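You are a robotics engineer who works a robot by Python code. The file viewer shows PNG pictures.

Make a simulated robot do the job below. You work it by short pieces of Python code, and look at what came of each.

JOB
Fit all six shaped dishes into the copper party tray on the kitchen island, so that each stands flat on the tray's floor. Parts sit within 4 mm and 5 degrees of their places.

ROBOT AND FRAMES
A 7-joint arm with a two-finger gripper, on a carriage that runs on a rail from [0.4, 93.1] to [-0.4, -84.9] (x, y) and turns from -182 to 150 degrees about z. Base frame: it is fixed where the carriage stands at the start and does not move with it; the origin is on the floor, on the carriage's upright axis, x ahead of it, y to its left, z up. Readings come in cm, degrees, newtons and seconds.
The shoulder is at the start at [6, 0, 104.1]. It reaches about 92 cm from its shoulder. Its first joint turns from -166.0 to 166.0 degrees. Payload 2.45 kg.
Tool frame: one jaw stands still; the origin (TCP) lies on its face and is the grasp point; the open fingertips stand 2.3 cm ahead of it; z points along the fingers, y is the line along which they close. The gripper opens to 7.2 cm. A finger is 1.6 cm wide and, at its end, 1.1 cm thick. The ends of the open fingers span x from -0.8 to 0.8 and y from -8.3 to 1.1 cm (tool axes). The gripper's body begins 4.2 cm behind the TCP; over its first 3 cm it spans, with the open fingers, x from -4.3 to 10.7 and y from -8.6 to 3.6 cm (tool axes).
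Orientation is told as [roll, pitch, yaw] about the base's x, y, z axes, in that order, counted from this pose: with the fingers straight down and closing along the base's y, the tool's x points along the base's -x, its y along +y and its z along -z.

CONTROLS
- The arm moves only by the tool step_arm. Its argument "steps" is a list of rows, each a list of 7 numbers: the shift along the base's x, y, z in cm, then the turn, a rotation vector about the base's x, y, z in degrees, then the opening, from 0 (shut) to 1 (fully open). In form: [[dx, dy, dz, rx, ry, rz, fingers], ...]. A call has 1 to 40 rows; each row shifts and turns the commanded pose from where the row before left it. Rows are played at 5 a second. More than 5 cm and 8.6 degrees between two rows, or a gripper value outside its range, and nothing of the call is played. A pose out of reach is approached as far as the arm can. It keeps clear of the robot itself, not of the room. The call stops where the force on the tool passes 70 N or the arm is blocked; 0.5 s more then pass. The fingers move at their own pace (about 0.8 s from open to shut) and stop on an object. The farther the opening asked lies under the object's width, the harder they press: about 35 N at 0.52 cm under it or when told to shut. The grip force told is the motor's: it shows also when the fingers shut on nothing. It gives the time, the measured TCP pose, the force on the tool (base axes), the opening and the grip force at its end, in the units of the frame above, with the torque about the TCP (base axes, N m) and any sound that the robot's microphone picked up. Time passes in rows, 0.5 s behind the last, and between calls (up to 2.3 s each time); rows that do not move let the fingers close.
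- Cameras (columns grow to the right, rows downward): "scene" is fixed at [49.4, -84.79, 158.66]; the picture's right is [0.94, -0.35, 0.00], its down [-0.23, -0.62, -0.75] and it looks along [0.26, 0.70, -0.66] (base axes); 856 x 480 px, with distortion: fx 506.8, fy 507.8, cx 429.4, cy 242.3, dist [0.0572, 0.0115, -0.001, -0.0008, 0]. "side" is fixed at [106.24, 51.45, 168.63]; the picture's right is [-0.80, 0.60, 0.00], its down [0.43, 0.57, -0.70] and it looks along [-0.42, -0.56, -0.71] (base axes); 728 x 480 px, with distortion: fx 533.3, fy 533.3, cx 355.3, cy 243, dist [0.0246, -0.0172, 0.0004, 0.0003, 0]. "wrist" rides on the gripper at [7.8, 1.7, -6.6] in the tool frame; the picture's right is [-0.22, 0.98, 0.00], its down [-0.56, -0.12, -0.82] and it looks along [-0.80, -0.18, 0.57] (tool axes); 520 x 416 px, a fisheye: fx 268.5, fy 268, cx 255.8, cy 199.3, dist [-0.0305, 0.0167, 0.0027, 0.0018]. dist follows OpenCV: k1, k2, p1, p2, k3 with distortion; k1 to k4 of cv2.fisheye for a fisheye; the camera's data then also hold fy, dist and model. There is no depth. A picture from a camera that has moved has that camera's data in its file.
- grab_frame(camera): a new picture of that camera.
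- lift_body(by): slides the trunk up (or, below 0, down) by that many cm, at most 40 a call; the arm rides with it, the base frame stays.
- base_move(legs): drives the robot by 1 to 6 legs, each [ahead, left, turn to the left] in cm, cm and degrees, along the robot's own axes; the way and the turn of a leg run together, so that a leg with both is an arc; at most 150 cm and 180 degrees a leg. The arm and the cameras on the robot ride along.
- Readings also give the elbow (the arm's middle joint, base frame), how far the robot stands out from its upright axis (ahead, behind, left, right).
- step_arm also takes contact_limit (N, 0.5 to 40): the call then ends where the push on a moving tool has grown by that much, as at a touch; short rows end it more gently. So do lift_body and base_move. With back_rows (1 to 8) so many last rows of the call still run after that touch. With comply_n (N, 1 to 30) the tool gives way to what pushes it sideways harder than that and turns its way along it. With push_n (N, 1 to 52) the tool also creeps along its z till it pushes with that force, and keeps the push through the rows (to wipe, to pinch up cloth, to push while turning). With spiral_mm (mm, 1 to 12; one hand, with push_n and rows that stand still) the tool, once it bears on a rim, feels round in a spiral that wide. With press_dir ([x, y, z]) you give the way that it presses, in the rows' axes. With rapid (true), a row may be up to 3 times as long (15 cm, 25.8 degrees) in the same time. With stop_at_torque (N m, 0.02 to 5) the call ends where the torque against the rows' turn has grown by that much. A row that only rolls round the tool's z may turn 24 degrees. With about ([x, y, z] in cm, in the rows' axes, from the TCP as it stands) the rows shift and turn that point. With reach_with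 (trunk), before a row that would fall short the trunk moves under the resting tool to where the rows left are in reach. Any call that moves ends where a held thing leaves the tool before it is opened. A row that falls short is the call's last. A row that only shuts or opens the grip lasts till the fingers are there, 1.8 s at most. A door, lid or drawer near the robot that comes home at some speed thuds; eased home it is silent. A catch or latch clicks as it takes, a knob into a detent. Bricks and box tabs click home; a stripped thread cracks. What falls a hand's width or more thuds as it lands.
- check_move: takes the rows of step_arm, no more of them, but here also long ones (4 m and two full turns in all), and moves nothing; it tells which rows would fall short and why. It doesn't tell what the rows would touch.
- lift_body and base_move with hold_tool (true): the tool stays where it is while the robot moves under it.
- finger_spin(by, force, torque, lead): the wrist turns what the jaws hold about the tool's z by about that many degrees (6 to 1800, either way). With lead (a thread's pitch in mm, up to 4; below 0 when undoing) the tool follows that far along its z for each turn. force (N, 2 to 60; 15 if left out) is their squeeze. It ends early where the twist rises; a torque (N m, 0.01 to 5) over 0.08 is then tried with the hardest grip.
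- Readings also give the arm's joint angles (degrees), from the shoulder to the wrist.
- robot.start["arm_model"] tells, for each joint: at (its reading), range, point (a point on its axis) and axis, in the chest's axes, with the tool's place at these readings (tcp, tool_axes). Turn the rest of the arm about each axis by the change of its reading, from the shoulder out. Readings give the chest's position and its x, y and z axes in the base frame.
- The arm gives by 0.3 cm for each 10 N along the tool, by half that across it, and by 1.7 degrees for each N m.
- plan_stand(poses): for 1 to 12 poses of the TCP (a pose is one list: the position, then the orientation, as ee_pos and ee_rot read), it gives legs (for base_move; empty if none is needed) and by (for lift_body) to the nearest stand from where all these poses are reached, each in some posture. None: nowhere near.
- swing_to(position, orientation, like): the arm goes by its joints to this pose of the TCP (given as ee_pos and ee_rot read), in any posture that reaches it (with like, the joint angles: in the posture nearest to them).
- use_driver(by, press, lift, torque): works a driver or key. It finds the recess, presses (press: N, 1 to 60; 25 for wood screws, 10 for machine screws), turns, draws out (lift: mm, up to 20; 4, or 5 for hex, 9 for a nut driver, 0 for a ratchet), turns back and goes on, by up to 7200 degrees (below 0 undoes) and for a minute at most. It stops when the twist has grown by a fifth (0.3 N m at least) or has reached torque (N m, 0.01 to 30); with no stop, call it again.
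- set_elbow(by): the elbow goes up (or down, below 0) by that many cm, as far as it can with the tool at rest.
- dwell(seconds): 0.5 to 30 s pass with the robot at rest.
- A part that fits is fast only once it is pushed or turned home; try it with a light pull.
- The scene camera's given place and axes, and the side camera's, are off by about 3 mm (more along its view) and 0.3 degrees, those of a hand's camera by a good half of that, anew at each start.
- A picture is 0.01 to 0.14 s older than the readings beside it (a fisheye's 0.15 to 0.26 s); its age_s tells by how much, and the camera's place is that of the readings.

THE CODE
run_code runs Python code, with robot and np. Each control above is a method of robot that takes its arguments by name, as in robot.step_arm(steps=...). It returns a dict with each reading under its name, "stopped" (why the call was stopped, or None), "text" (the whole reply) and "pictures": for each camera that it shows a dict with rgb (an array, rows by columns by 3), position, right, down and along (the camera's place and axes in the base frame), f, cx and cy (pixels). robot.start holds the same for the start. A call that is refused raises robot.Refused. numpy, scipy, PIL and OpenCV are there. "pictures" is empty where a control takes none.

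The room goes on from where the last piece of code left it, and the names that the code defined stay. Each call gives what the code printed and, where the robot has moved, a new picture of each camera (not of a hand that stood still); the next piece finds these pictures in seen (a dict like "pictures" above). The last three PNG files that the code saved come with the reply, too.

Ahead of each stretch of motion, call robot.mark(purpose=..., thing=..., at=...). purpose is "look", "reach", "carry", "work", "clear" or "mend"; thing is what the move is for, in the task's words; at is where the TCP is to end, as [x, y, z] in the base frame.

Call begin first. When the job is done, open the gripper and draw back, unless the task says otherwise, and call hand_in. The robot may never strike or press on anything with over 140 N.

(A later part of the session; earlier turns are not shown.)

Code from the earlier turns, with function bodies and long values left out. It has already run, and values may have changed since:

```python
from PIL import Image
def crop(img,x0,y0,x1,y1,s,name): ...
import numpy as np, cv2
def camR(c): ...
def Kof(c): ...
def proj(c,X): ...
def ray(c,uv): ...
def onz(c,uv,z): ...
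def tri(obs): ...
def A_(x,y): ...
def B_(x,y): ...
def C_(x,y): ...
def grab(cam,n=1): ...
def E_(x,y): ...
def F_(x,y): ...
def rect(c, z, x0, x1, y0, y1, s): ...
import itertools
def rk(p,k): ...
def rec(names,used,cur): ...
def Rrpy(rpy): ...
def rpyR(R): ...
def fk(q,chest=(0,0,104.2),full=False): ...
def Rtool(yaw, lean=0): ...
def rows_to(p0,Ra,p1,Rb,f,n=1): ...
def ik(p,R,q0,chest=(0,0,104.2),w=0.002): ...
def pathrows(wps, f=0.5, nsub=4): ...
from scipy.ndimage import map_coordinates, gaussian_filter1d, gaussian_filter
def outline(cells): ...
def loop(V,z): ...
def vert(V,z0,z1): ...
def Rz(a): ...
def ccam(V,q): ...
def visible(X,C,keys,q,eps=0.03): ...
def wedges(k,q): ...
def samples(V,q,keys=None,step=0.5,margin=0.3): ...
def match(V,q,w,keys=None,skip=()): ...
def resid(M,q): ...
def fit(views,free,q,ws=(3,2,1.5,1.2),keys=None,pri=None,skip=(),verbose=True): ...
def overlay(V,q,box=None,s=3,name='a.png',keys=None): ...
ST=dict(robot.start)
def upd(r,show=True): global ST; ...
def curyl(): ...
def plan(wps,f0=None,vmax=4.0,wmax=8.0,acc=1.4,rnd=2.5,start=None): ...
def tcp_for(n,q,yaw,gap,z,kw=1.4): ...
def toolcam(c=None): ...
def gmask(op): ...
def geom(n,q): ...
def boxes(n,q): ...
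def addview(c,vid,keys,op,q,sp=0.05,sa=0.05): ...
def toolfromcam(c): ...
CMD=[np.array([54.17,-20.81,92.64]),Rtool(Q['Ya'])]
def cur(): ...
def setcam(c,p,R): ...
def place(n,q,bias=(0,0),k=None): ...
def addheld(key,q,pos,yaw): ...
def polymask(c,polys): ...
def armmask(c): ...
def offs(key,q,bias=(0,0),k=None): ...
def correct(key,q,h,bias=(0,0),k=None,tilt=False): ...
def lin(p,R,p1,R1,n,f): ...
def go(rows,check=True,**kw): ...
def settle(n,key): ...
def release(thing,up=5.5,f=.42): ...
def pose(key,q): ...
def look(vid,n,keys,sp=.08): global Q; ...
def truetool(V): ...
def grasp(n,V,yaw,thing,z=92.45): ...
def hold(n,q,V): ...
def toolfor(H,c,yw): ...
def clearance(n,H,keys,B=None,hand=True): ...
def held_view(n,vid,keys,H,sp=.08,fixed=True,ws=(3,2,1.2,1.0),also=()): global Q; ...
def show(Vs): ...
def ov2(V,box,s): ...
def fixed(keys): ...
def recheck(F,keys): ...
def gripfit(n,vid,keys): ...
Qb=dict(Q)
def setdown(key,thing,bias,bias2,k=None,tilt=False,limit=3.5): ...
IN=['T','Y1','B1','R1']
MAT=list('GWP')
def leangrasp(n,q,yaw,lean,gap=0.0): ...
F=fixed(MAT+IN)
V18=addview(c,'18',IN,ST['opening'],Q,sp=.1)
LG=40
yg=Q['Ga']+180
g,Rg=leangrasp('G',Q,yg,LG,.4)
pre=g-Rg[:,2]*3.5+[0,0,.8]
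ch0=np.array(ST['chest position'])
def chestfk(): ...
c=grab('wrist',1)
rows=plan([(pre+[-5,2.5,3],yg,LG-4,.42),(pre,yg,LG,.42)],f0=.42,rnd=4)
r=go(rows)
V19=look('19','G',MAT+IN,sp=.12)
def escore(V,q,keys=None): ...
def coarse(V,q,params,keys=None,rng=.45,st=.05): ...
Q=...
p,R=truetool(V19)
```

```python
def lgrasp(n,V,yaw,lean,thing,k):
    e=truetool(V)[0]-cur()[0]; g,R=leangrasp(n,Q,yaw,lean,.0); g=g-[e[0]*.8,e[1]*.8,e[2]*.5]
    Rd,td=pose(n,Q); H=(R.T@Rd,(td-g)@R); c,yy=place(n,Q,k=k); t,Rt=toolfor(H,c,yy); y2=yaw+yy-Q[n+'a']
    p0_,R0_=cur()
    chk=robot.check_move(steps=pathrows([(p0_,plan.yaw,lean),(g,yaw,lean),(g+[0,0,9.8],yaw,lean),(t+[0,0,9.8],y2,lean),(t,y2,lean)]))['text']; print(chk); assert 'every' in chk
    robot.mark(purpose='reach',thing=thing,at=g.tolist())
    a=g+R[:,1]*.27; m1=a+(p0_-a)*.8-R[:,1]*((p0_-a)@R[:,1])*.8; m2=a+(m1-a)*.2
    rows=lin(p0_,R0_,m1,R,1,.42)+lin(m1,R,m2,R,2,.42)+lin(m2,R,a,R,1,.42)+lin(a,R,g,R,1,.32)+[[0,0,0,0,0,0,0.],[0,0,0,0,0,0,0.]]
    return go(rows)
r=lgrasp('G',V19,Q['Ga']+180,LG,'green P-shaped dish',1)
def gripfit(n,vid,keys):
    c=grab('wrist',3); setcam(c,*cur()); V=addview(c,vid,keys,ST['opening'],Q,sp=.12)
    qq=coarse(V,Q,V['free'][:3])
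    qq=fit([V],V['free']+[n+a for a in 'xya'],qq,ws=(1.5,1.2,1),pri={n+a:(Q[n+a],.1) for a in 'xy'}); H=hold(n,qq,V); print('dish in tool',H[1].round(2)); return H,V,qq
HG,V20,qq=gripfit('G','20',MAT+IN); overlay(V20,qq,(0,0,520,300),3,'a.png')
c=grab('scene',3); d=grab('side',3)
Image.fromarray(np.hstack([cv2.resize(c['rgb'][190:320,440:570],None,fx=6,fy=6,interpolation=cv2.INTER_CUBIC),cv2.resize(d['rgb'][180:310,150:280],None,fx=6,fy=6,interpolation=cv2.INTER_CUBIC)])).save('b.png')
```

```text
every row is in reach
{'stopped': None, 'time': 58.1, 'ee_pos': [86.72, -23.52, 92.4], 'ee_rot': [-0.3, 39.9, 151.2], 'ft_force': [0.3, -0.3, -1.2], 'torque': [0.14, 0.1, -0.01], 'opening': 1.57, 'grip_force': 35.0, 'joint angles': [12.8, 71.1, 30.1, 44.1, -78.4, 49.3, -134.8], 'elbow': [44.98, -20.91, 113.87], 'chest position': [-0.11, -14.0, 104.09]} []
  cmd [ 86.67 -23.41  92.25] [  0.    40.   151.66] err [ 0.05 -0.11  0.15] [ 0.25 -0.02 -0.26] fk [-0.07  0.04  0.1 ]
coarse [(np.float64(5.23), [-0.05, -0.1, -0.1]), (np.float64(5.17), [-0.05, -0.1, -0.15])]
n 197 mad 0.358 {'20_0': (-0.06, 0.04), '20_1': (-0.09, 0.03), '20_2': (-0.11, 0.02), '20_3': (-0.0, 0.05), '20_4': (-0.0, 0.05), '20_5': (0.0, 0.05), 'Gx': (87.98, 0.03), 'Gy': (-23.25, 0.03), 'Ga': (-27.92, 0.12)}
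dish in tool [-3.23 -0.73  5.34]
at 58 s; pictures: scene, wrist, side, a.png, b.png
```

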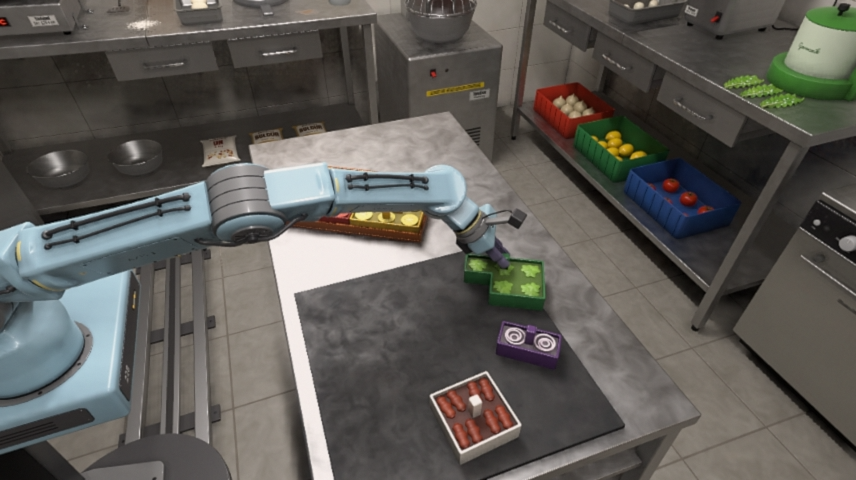

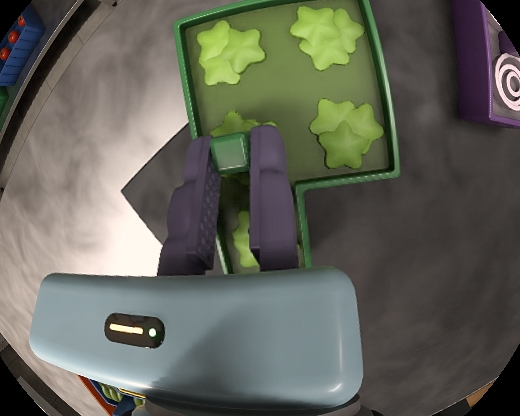

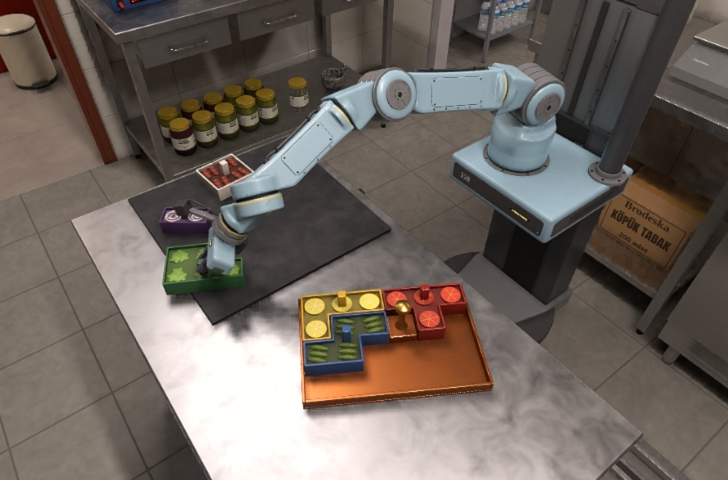

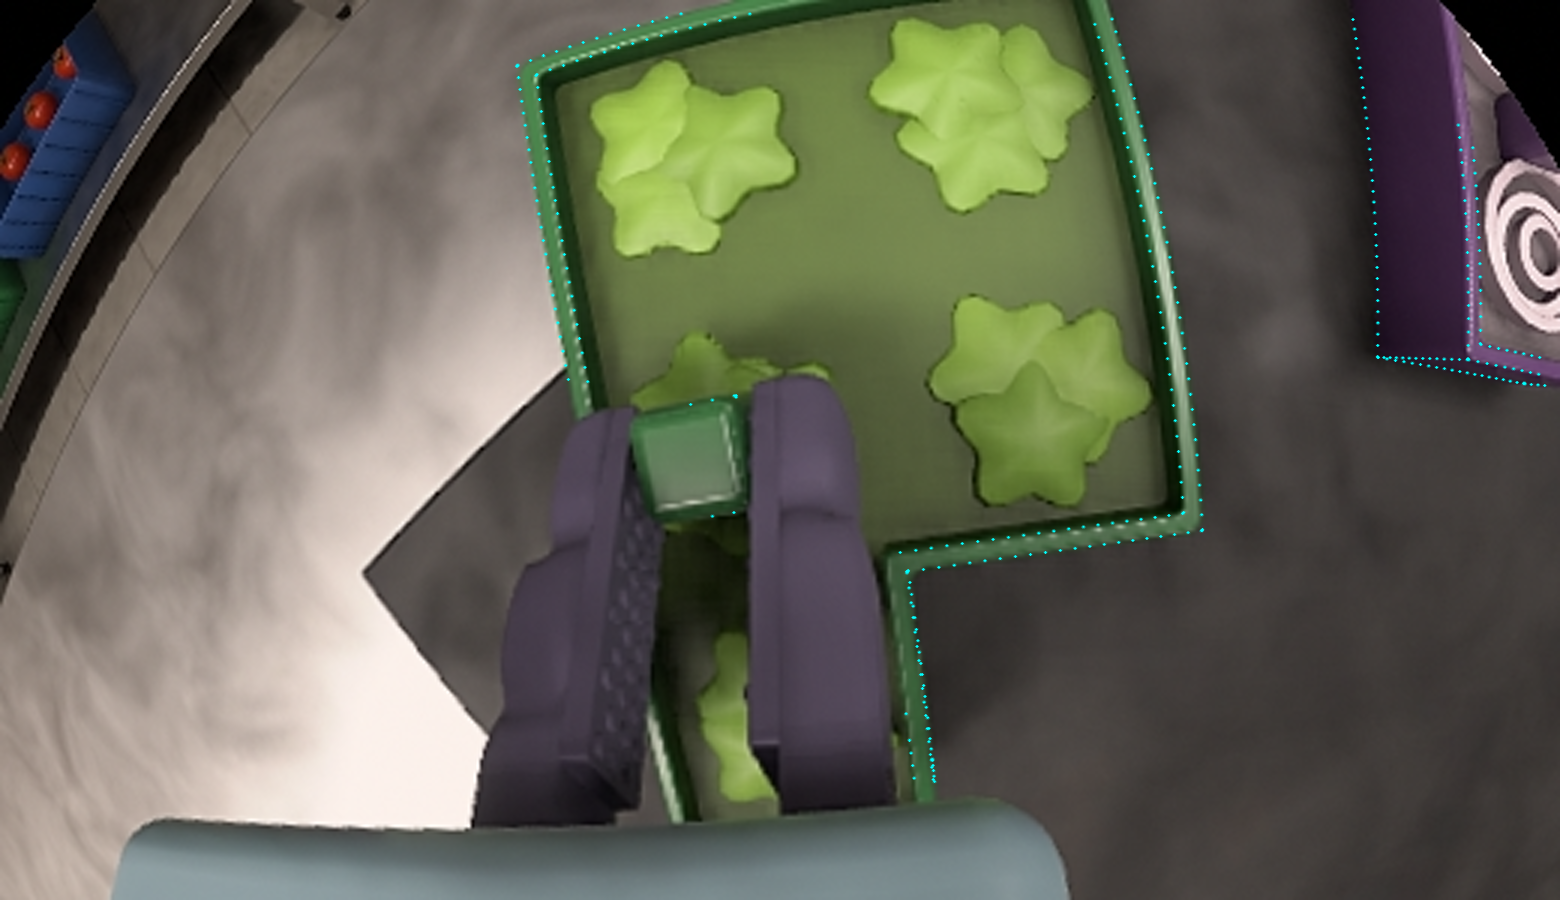

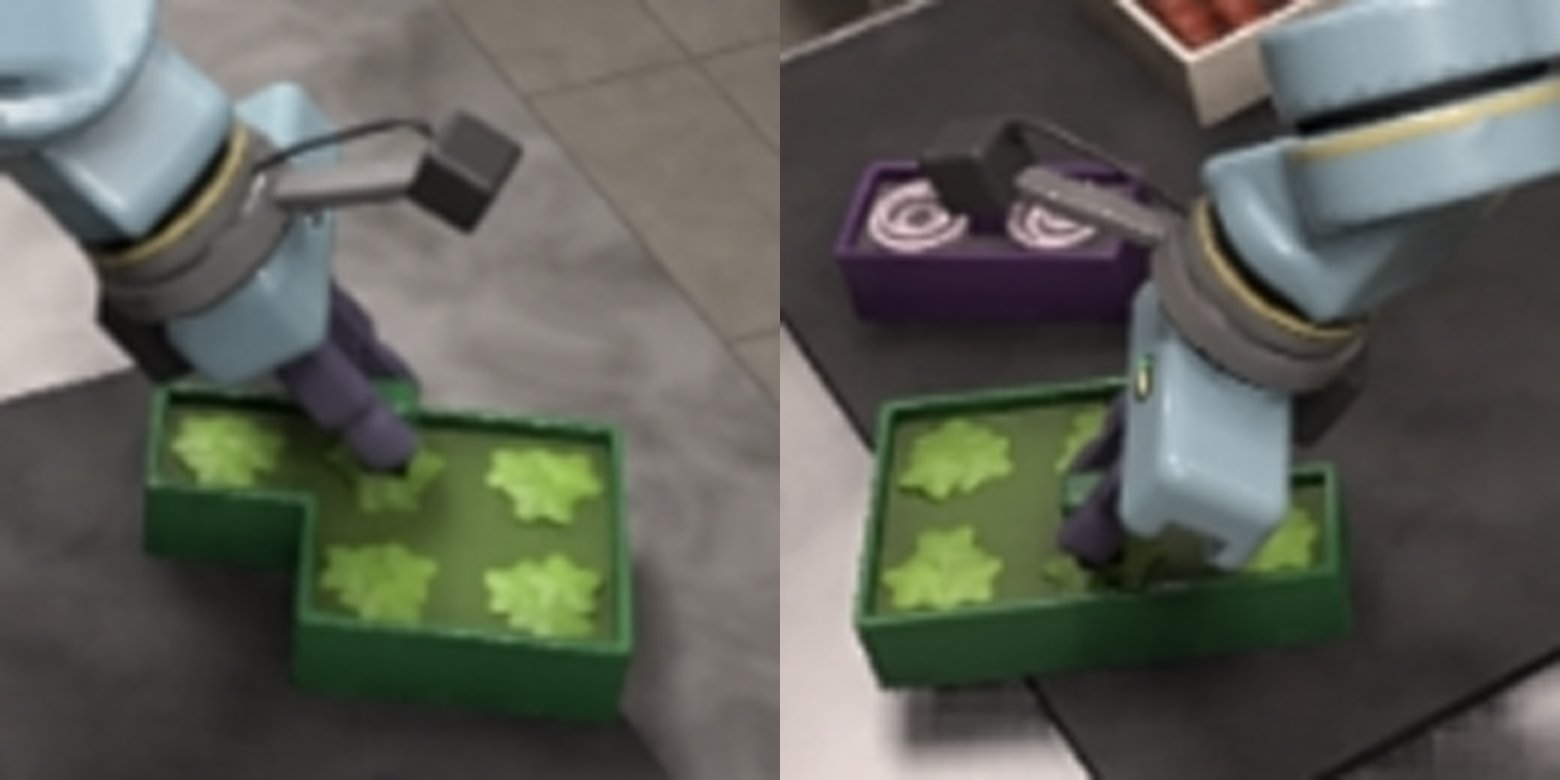

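```python
def carry(n,H,bias,k,h,zc,thing,keys,lean,vmax=3.0,back=1.0):
    c,yw=place(n,Q,bias,k); tgt,Rt=toolfor(H,c+[0,0,h],yw); e=rpyR(Rt); p,R=cur(); yt=e[2]+360*round((plan.yaw+yw-Q[n+'a']-e[2])/360)
    print(tgt.round(2),e.round(2),yt)
    d=tgt-p; d[2]=0; d/=np.linalg.norm(d)
    rows=plan([([*(p+d*back)[:2],zc],plan.yaw,lean,0),([tgt[0],tgt[1],zc],yt,e[1],0,e[0]),(tgt,yt,e[1],0,e[0])],f0=0,vmax=vmax,wmax=6,acc=1.0,rnd=3)
    clearance(n,H,keys); return rows,tgt
rows,tgt=carry('G',HG,(.02,-.02),1,4.2,103.2,'',IN+['W','P'],LG)
print(robot.check_move(steps=rows)['text'])
robot.mark(purpose='carry',thing='green P-shaped dish',at=tgt.tolist())
r=go(rows)
def held_view(n,vid,keys,H,sp=.12,also=()):
    global Q
    c=grab('wrist',3); setcam(c,*cur()); p,R=cur(); key=n+'h'+vid
    Rh=R@H[0]; hf=addheld(key,Q,p+R@H[1],np.degrees(np.arctan2(Rh[1,0],Rh[0,0])))
    V=addview(c,vid,[key]+keys,ST['opening'],Q,sp=sp); V['cmd']=cur(); Vs=[V]
    for nm in ('scene','side'):
        c=grab(nm,4); Vs.append(dict(cam=c,name=nm,keys=[key]+[k for k in keys if k=='T' or len(k)>1],w=.5,step=.7,mask=armmask(c)))
    Q=coarse(V,Q,V['free'][:3],keys=keys); Q=fit([V],V['free'],Q,ws=(1.5,1.2),keys=keys,verbose=False)
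    e=truetool(V)[0]-p
    for a,v in zip('xyz',e): Q[key+a]+=v
    Q=coarse(V,Q,hf[:3],keys=[key],rng=.25)
    Q=fit(Vs,hf+V['free'],Q,ws=(1.5,1.2,1.0))
    if also: Q=fit(Vs,hf+V['free']+list(also),Q,ws=(1.2,1),pri={k:(Q[k],.3 if k[-1] in 'aw' else .05) for k in also})
    return key,Vs,hf
key,V21,hf21=held_view('G','21',IN,HG); offs(key,Q); show(V21)
```

```text
[58.29 18.04 96.5 ] [   0.     40.   -121.02] 238.9843355663533
clearance 25 rows {'dish-T': (1.3, 21.5), 'dish-Y1': (5.0, 12.8), 'dish-B1': (5.0, 14.5), 'dish-R1': (0.9, 25.0), 'dish-W': (17.1, 0.0), 'dish-P': (6.3, 0.0), 'hand-T': (5.2, 25.0), 'hand-Y1': (8.8, 14.5), 'hand-B1': (9.7, 13.8), 'hand-R1': (5.5, 25.0), 'hand-W': (21.2, 0.0), 'hand-P': (12.0, 0.0)}
every row is in reach
{'stopped': None, 'time': 63.6, 'ee_pos': [58.11, 17.9, 96.64], 'ee_rot': [0.0, 39.9, -121.0], 'ft_force': [-0.4, 0.0, -2.7], 'torque': [-0.05, 0.05, -0.03], 'opening': 1.57, 'grip_force': 34.9, 'joint angles': [11.2, 53.3, 57.8, 103.5, -83.8, 21.3, -154.0], 'elbow': [39.67, -17.49, 126.61], 'chest position': [0.03, -14.01, 104.0]} []
  cmd [58.29 18.04 96.5 ] [  -0.     40.   -121.02] err [-0.18 -0.14  0.14] [-0.09  0.05  0.02] fk [-0.07  0.05  0.05]
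coarse [(np.float64(6.95), [-0.15, -0.1, -0.1]), (np.float64(6.92), [-0.1, -0.1, -0.1])]
coarse [(np.float64(7.58), [0.05, -0.0, 0.05]), (np.float64(7.57), [0.05, -0.0, -0.0])]
n 2157 mad 0.25 {'Gh21x': (58.2, 0.02), 'Gh21y': (19.36, 0.02), 'Gh21z': (90.41, 0.04), 'Gh21a': (59.43, 0.12), 'Gh21rx': (0.07, 0.3), 'Gh21ry': (0.05, 0.36), '21_0': (-0.09, 0.02), '21_1': (-0.09, 0.02), '21_2': (-0.06, 0.02), '21_3': (-0.01, 0.04), '21_4': (0.0, 0.05), '21_5': (0.02, 0.04)}
Gh21 off u,v,z [-0.006  0.115  4.27 ] yaw 0.03 tilt 0.07 0.05
at 64 s; pictures: scene, wrist, side, a.png, b.png, c.png
```

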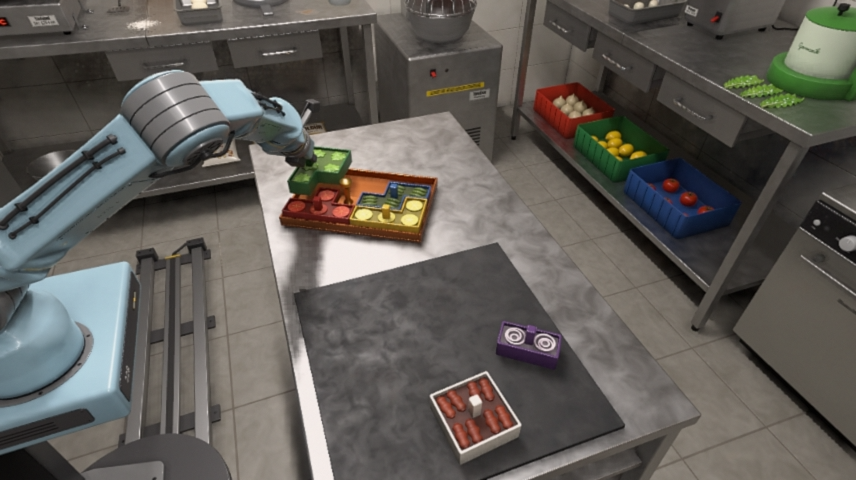

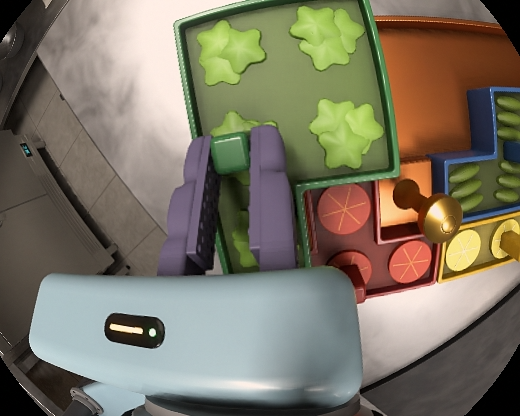

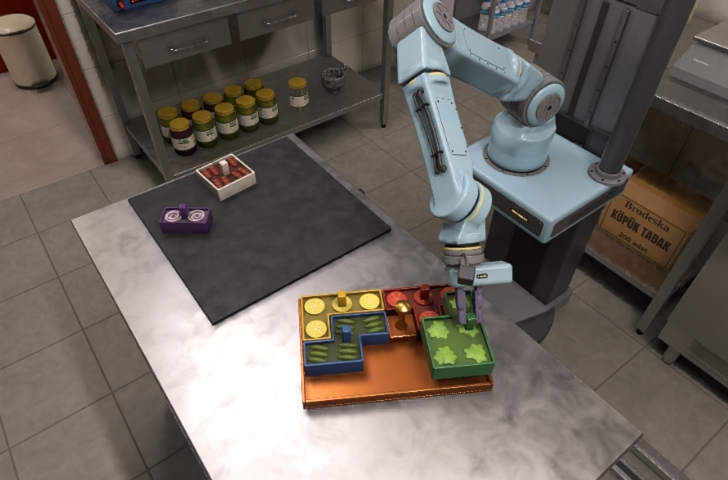

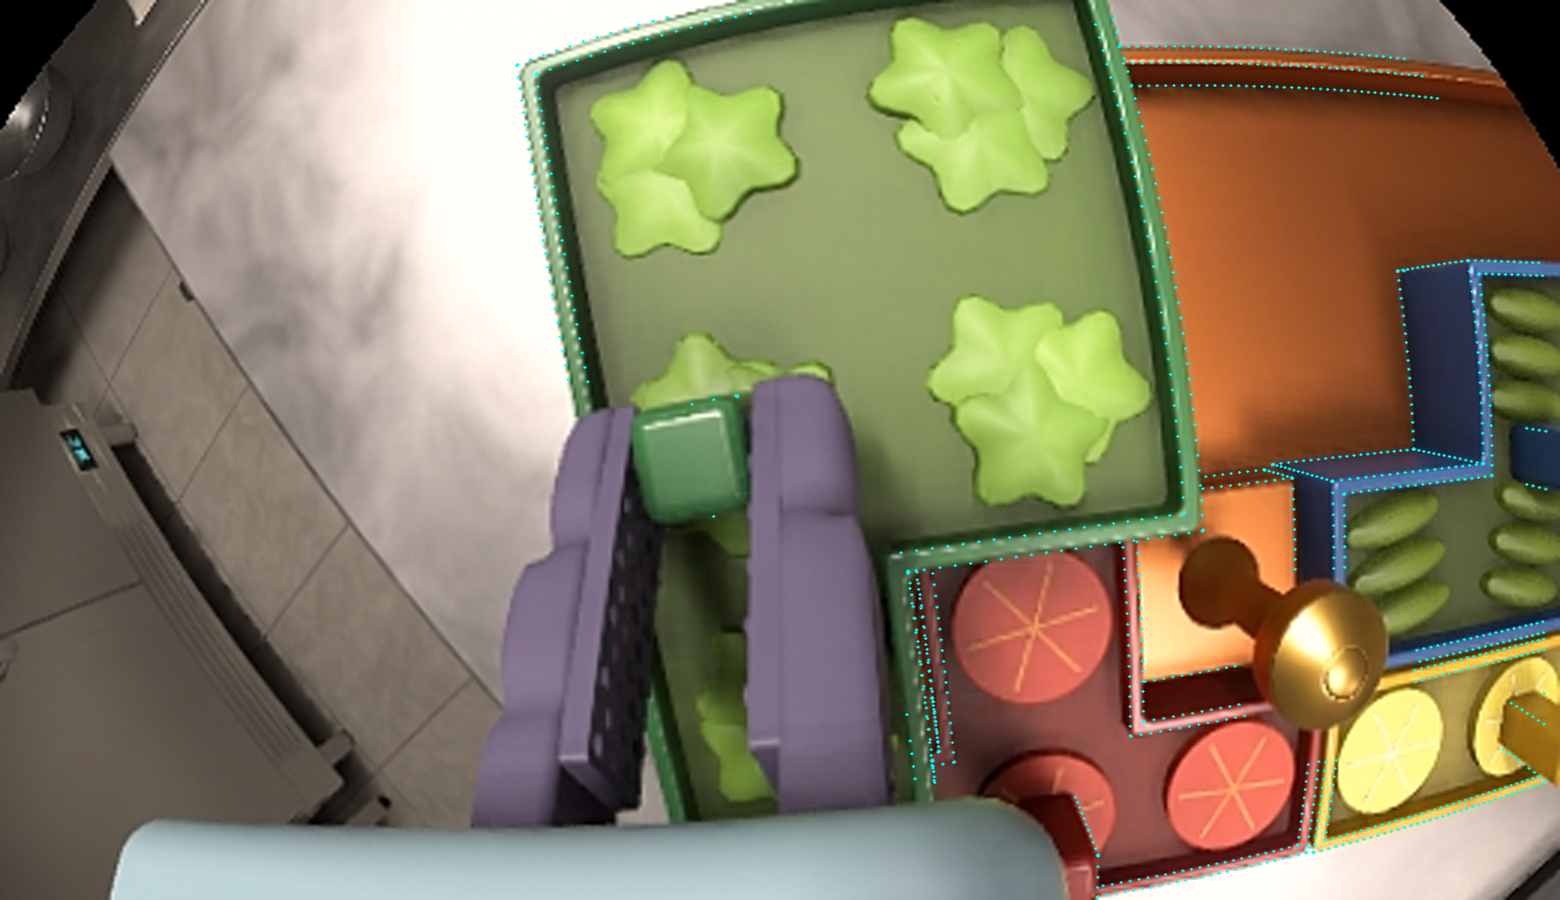

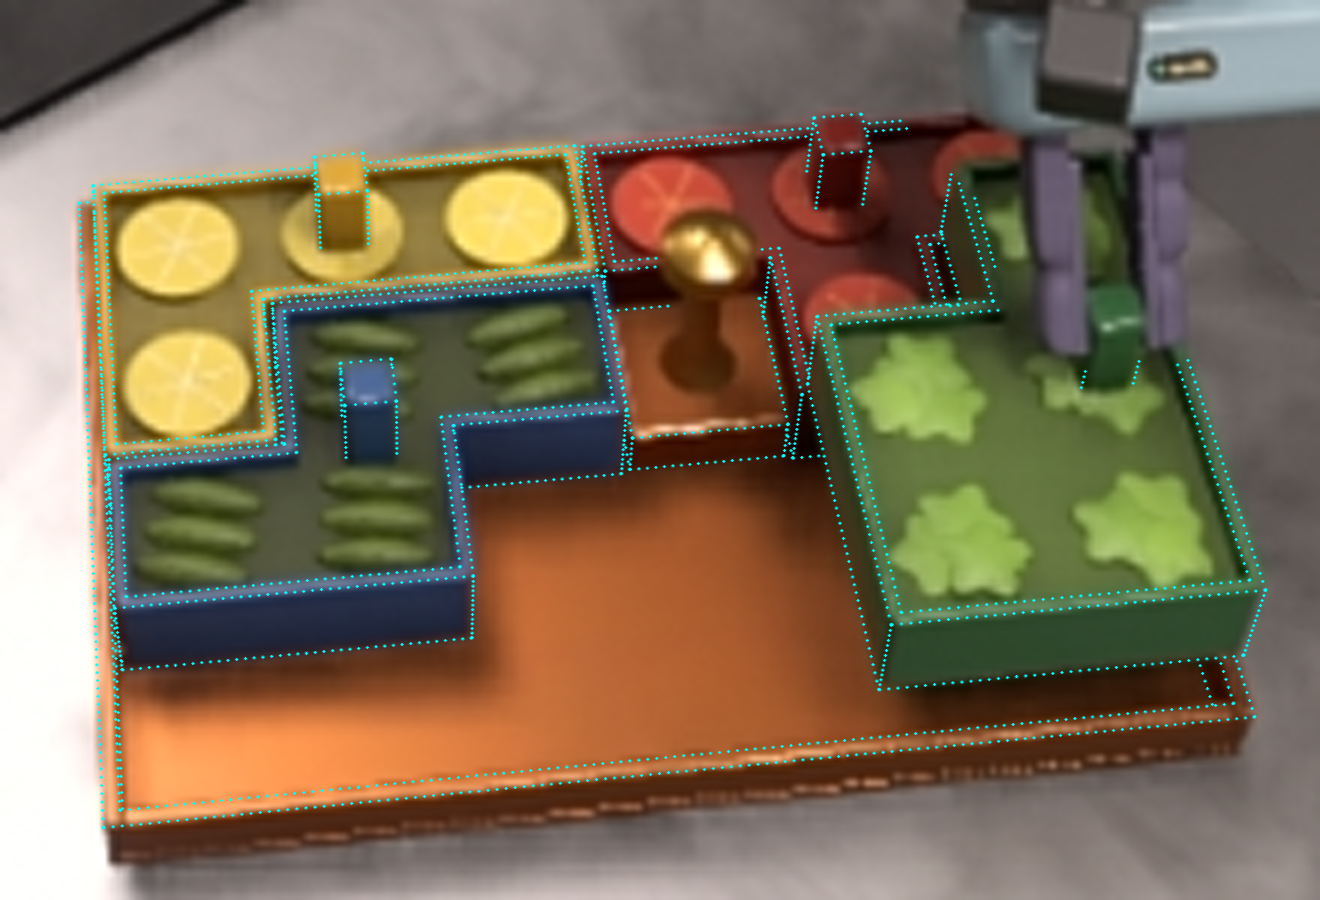

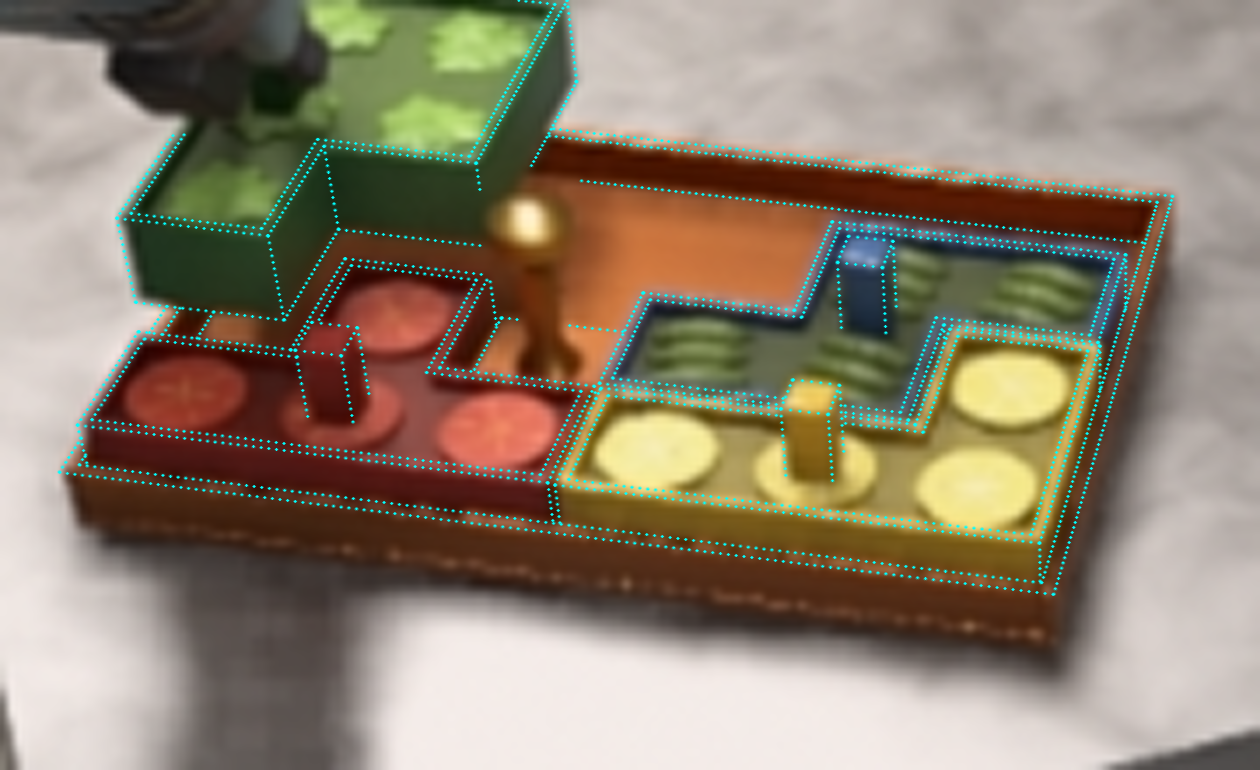

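```python
r=setdown(key,'green P-shaped dish',(.01,-.02),(-.03,-.01))
key,V22,hf22=held_view('G','22',IN,HG); offs(key,Q); show(V22)
```

```text
{'stopped': "stopped in row 21: the force on the tool changed by as much as was asked; the commanded pose now lies on the row's line, as far along as the tool got", 'time': 68.4, 'ee_pos': [58.16, 17.85, 92.33], 'ee_rot': [0.0, 39.9, -121.0], 'ft_force': [0.5, -0.1, -2.3], 'torque': [-0.02, 0.02, -0.01], 'opening': 1.57, 'grip_force': 35.0, 'joint angles': [7.6, 54.7, 50.7, 104.6, -96.4, 15.1, -138.3], 'elbow': [40.77, -15.93, 125.49], 'chest position': [0.04, -14.0, 104.0]} []
  cmd [58.2  17.94 92.29] [   0.     40.   -121.04] err [-0.04 -0.09  0.04] [-0.09  0.05  0.04] fk [-0.14  0.13 -0.04]
height left by command 0.06
coarse [(np.float64(6.46), [-0.1, -0.05, -0.0]), (np.float64(6.32), [-0.1, -0.1, -0.0])]
coarse [(np.float64(7.63), [0.05, -0.0, -0.0]), (np.float64(7.55), [0.05, -0.0, 0.05])]
n 1950 mad 0.262 {'Gh22x': (58.07, 0.02), 'Gh22y': (19.27, 0.02), 'Gh22z': (86.2, 0.04), 'Gh22a': (59.13, 0.11), 'Gh22rx': (-0.11, 0.29), 'Gh22ry': (0.22, 0.35), '22_0': (-0.09, 0.02), '22_1': (-0.06, 0.02), '22_2': (-0.01, 0.02), '22_3': (-0.02, 0.05), '22_4': (0.0, 0.05), '22_5': (0.0, 0.04)}
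Gh22 off u,v,z [-0.071 -0.027  0.061] yaw -0.27 tilt -0.11 0.22
at 68 s; pictures: scene, wrist, side, a.png, b.png, c.png
```

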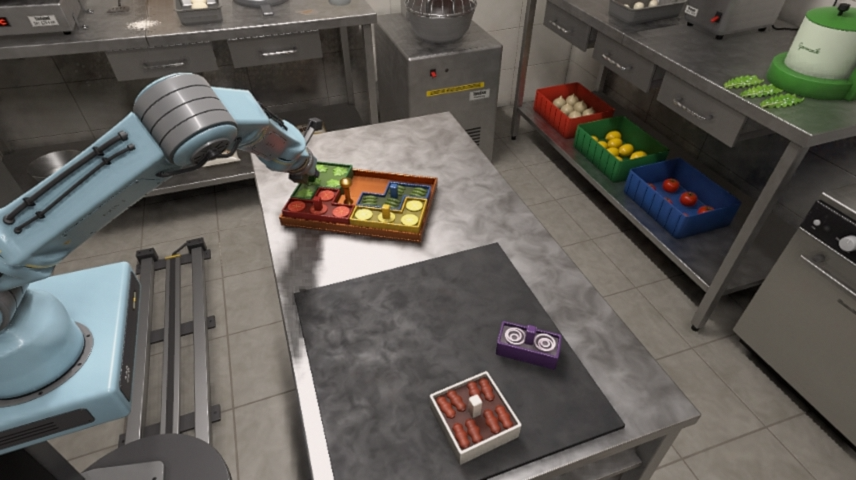

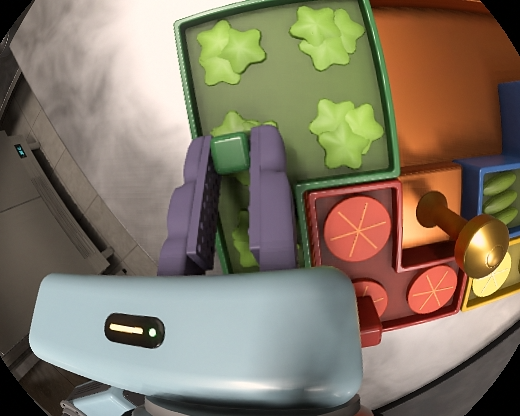

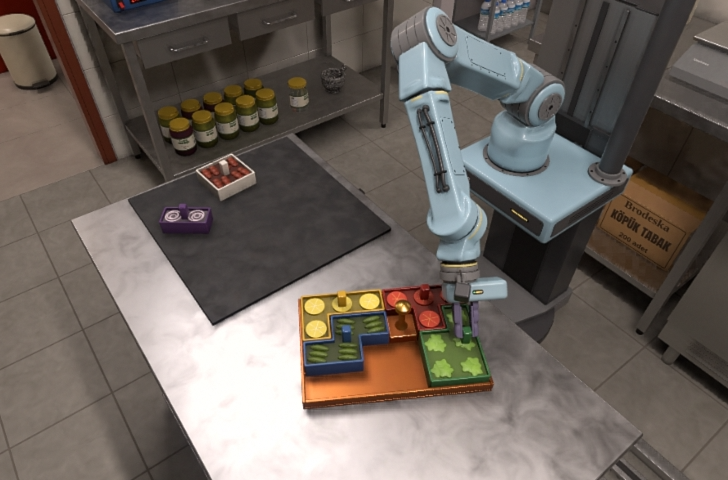

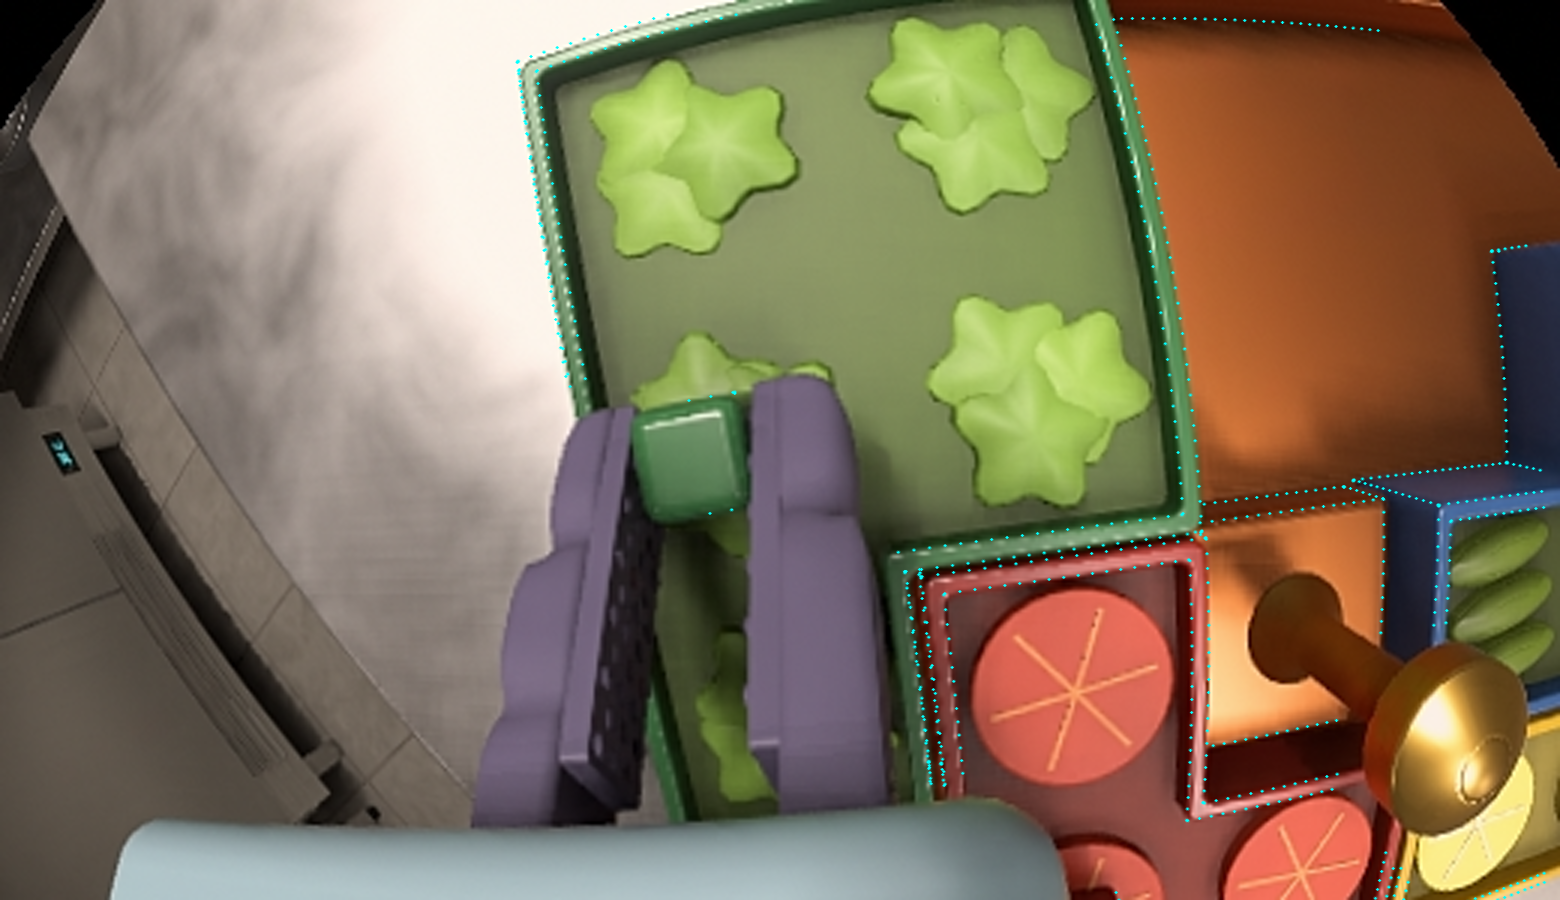

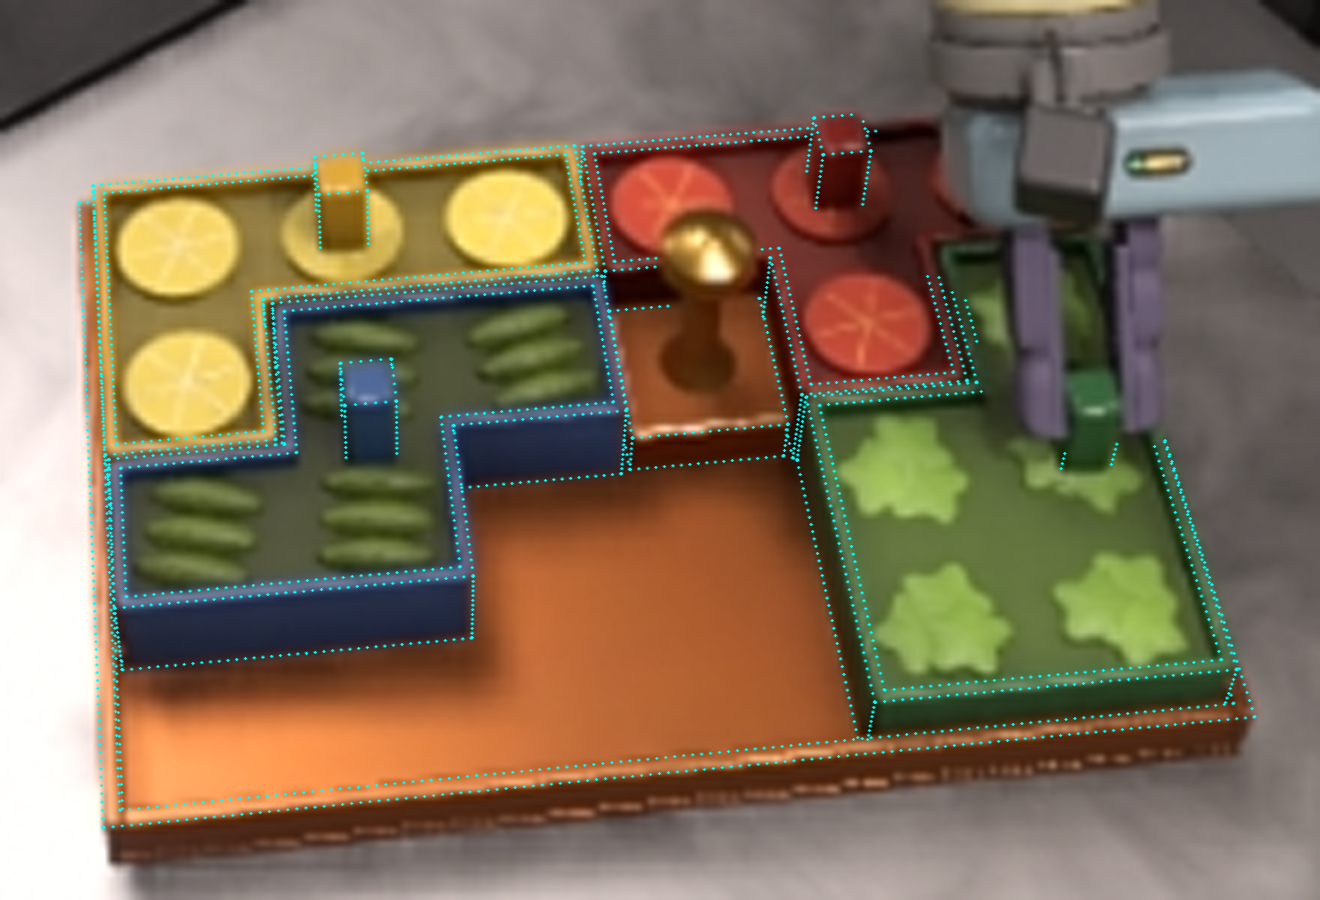

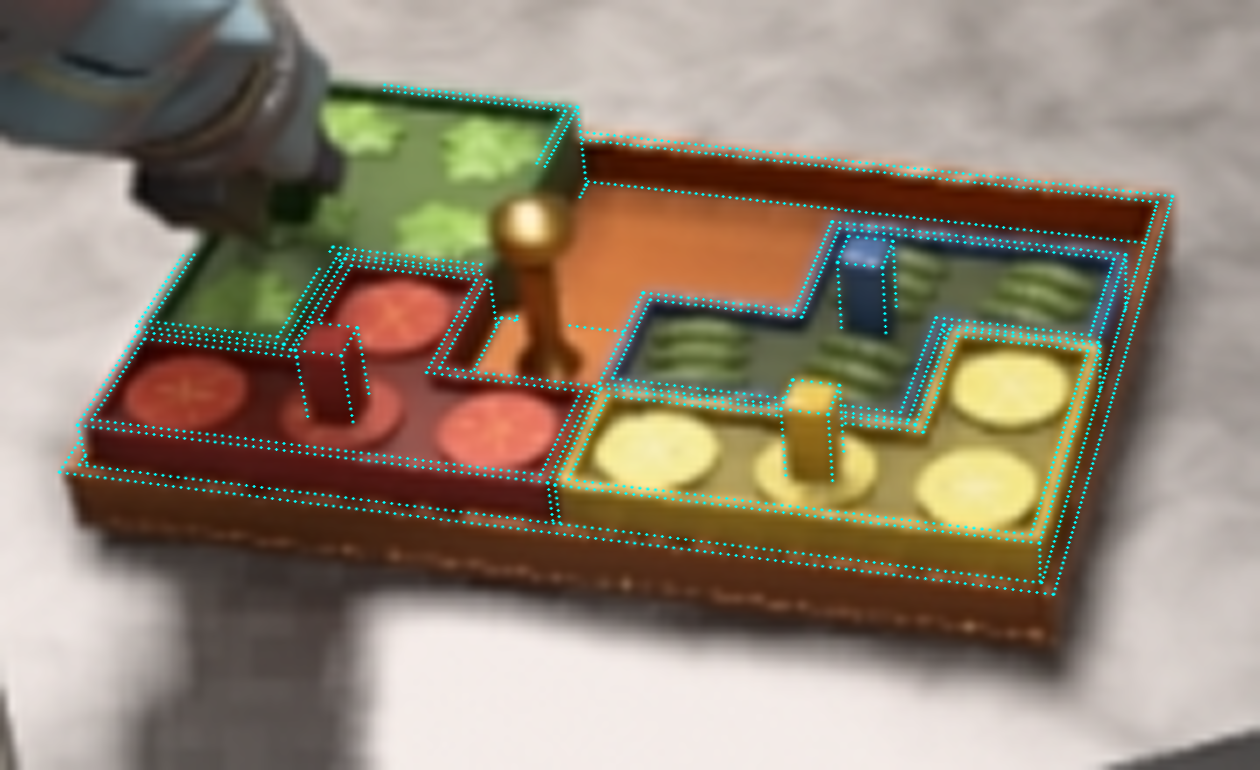

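```python
settle('G',key); IN=['T','Y1','B1','R1','G1']; MAT=list('WP')
rows,st=release('green P-shaped dish')
r=go(rows+[[0,0,1.2,0,0,0,.42],[0,0,2.4,0,0,0,.42]])
yp=Q['Pa']+180; g,Rg=leangrasp('P',Q,yp,40,.4); pre=g-Rg[:,2]*3.5+[0,0,.8]; p,R=cur()
rows=plan([(p+[0,0,5],plan.yaw,40,.42),(pre+[-2,3,4],yp,40,.42),(pre,yp,40,.42)],f0=.42,rnd=3.5)
clearance(None,None,IN+MAT)
robot.mark(purpose='reach',thing='purple two-cell dish',at=pre.tolist())
r=go(rows)
def look(vid,n,keys,sp=.12):
    global Q
    c=grab('wrist',3); setcam(c,*cur()); V=addview(c,vid,keys,ST['opening'],Q,sp=sp)
    old=np.array([Q[n+a] for a in 'xya'])
    Q=coarse(V,Q,V['free'][:3])
    Q=fit([V],V['free']+[n+a for a in 'xya'],Q,ws=(1.5,1.2,1),pri={n+'x':(old[0],.1),n+'y':(old[1],.1)})
    print('dish change',(np.array([Q[n+a] for a in 'xya'])-old).round(2))
    p,R=truetool(V); kn=(np.array([Q[n+'x'],Q[n+'y'],Q['zmat']+Q['K']])-p)@R; print('knob top in tool',kn.round(2),'true tool - cmd',(p-cur()[0]).round(2))
    return V
V23=look('23','P',MAT+IN); overlay(V23,Q,(0,0,520,300),3,'a.png')
F=fixed(MAT+IN); q2=recheck(F,MAT+IN); overlay(F[1],Q,(150,130,510,420),4,'b.png')
```

```text
{'stopped': None, 'time': 69.9, 'ee_pos': [58.42, 17.5, 95.88], 'ee_rot': [0.0, 39.9, -121.0], 'ft_force': [-0.2, 0.0, 0.2], 'torque': [-0.01, -0.01, -0.01], 'opening': 3.02, 'grip_force': 0.1, 'joint angles': [10.8, 53.0, 55.9, 103.7, -83.1, 19.3, -153.7], 'elbow': [39.75, -17.05, 126.75], 'chest position': [0.04, -14.0, 104.0]} []
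  cmd [58.46 17.79 95.99] [   0.     40.   -121.04] err [-0.04 -0.29 -0.11] [-0.09  0.05  0.04] fk [-0.05 -0.12 -0.09]
clearance 20 rows {'hand-T': (3.6, 4.8), 'hand-Y1': (6.8, 9.0), 'hand-B1': (9.1, 5.8), 'hand-R1': (4.9, 0.0), 'hand-G1': (2.2, 0.0), 'hand-W': (8.0, 20.0), 'hand-P': (2.5, 20.0)}
{'stopped': None, 'time': 74.2, 'ee_pos': [80.67, -39.72, 95.59], 'ee_rot': [-0.1, 40.0, 142.7], 'ft_force': [0.1, 0.0, 0.1], 'torque': [-0.03, -0.02, 0.01], 'opening': 3.02, 'grip_force': 0.0, 'joint angles': [27.2, 63.5, 28.5, 55.4, -76.0, 44.6, -132.8], 'elbow': [40.06, -29.88, 119.01], 'chest position': [0.03, -14.01, 104.03]} []
  cmd [ 80.79 -39.73  95.72] [ -0.   40.  142.9] err [-0.12  0.01 -0.13] [ 0.06 -0.05 -0.13] fk [ 0.06  0.2  -0.17]
coarse [(np.float64(7.36), [-0.0, -0.0, 0.1]), (np.float64(7.26), [-0.05, -0.0, 0.05])]
n 405 mad 0.209 {'23_0': (0.01, 0.02), '23_1': (-0.02, 0.02), '23_2': (0.09, 0.02), '23_3': (-0.0, 0.05), '23_4': (0.01, 0.05), '23_5': (0.01, 0.05), 'Px': (84.09, 0.03), 'Py': (-40.83, 0.02), 'Pa': (-37.57, 0.21)}
dish change [ 0.07 -0.09 -0.47]
knob top in tool [ 0.27 -1.11  4.8 ] true tool - cmd [ 0.    0.01 -0.09]
changes {'Wx': 0.0, 'Wy': 0.06, 'Wa': 0.01, 'Px': 0.0, 'Py': 0.04, 'Pa': 0.09, 'Y1x': -0.02, 'Y1y': -0.0, 'Y1a': 0.13, 'B1x': -0.02, 'B1y': 0.02, 'B1a': -0.07, 'R1x': -0.01, 'R1y': -0.01, 'R1a': -0.09, 'G1x': -0.04, 'G1y': 0.03, 'G1a': 0.12, 'tx': 0.01, 'ty': -0.0, 'tyaw': -0.15}
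at 74 s; pictures: scene, wrist, side, a.png, b.png
```

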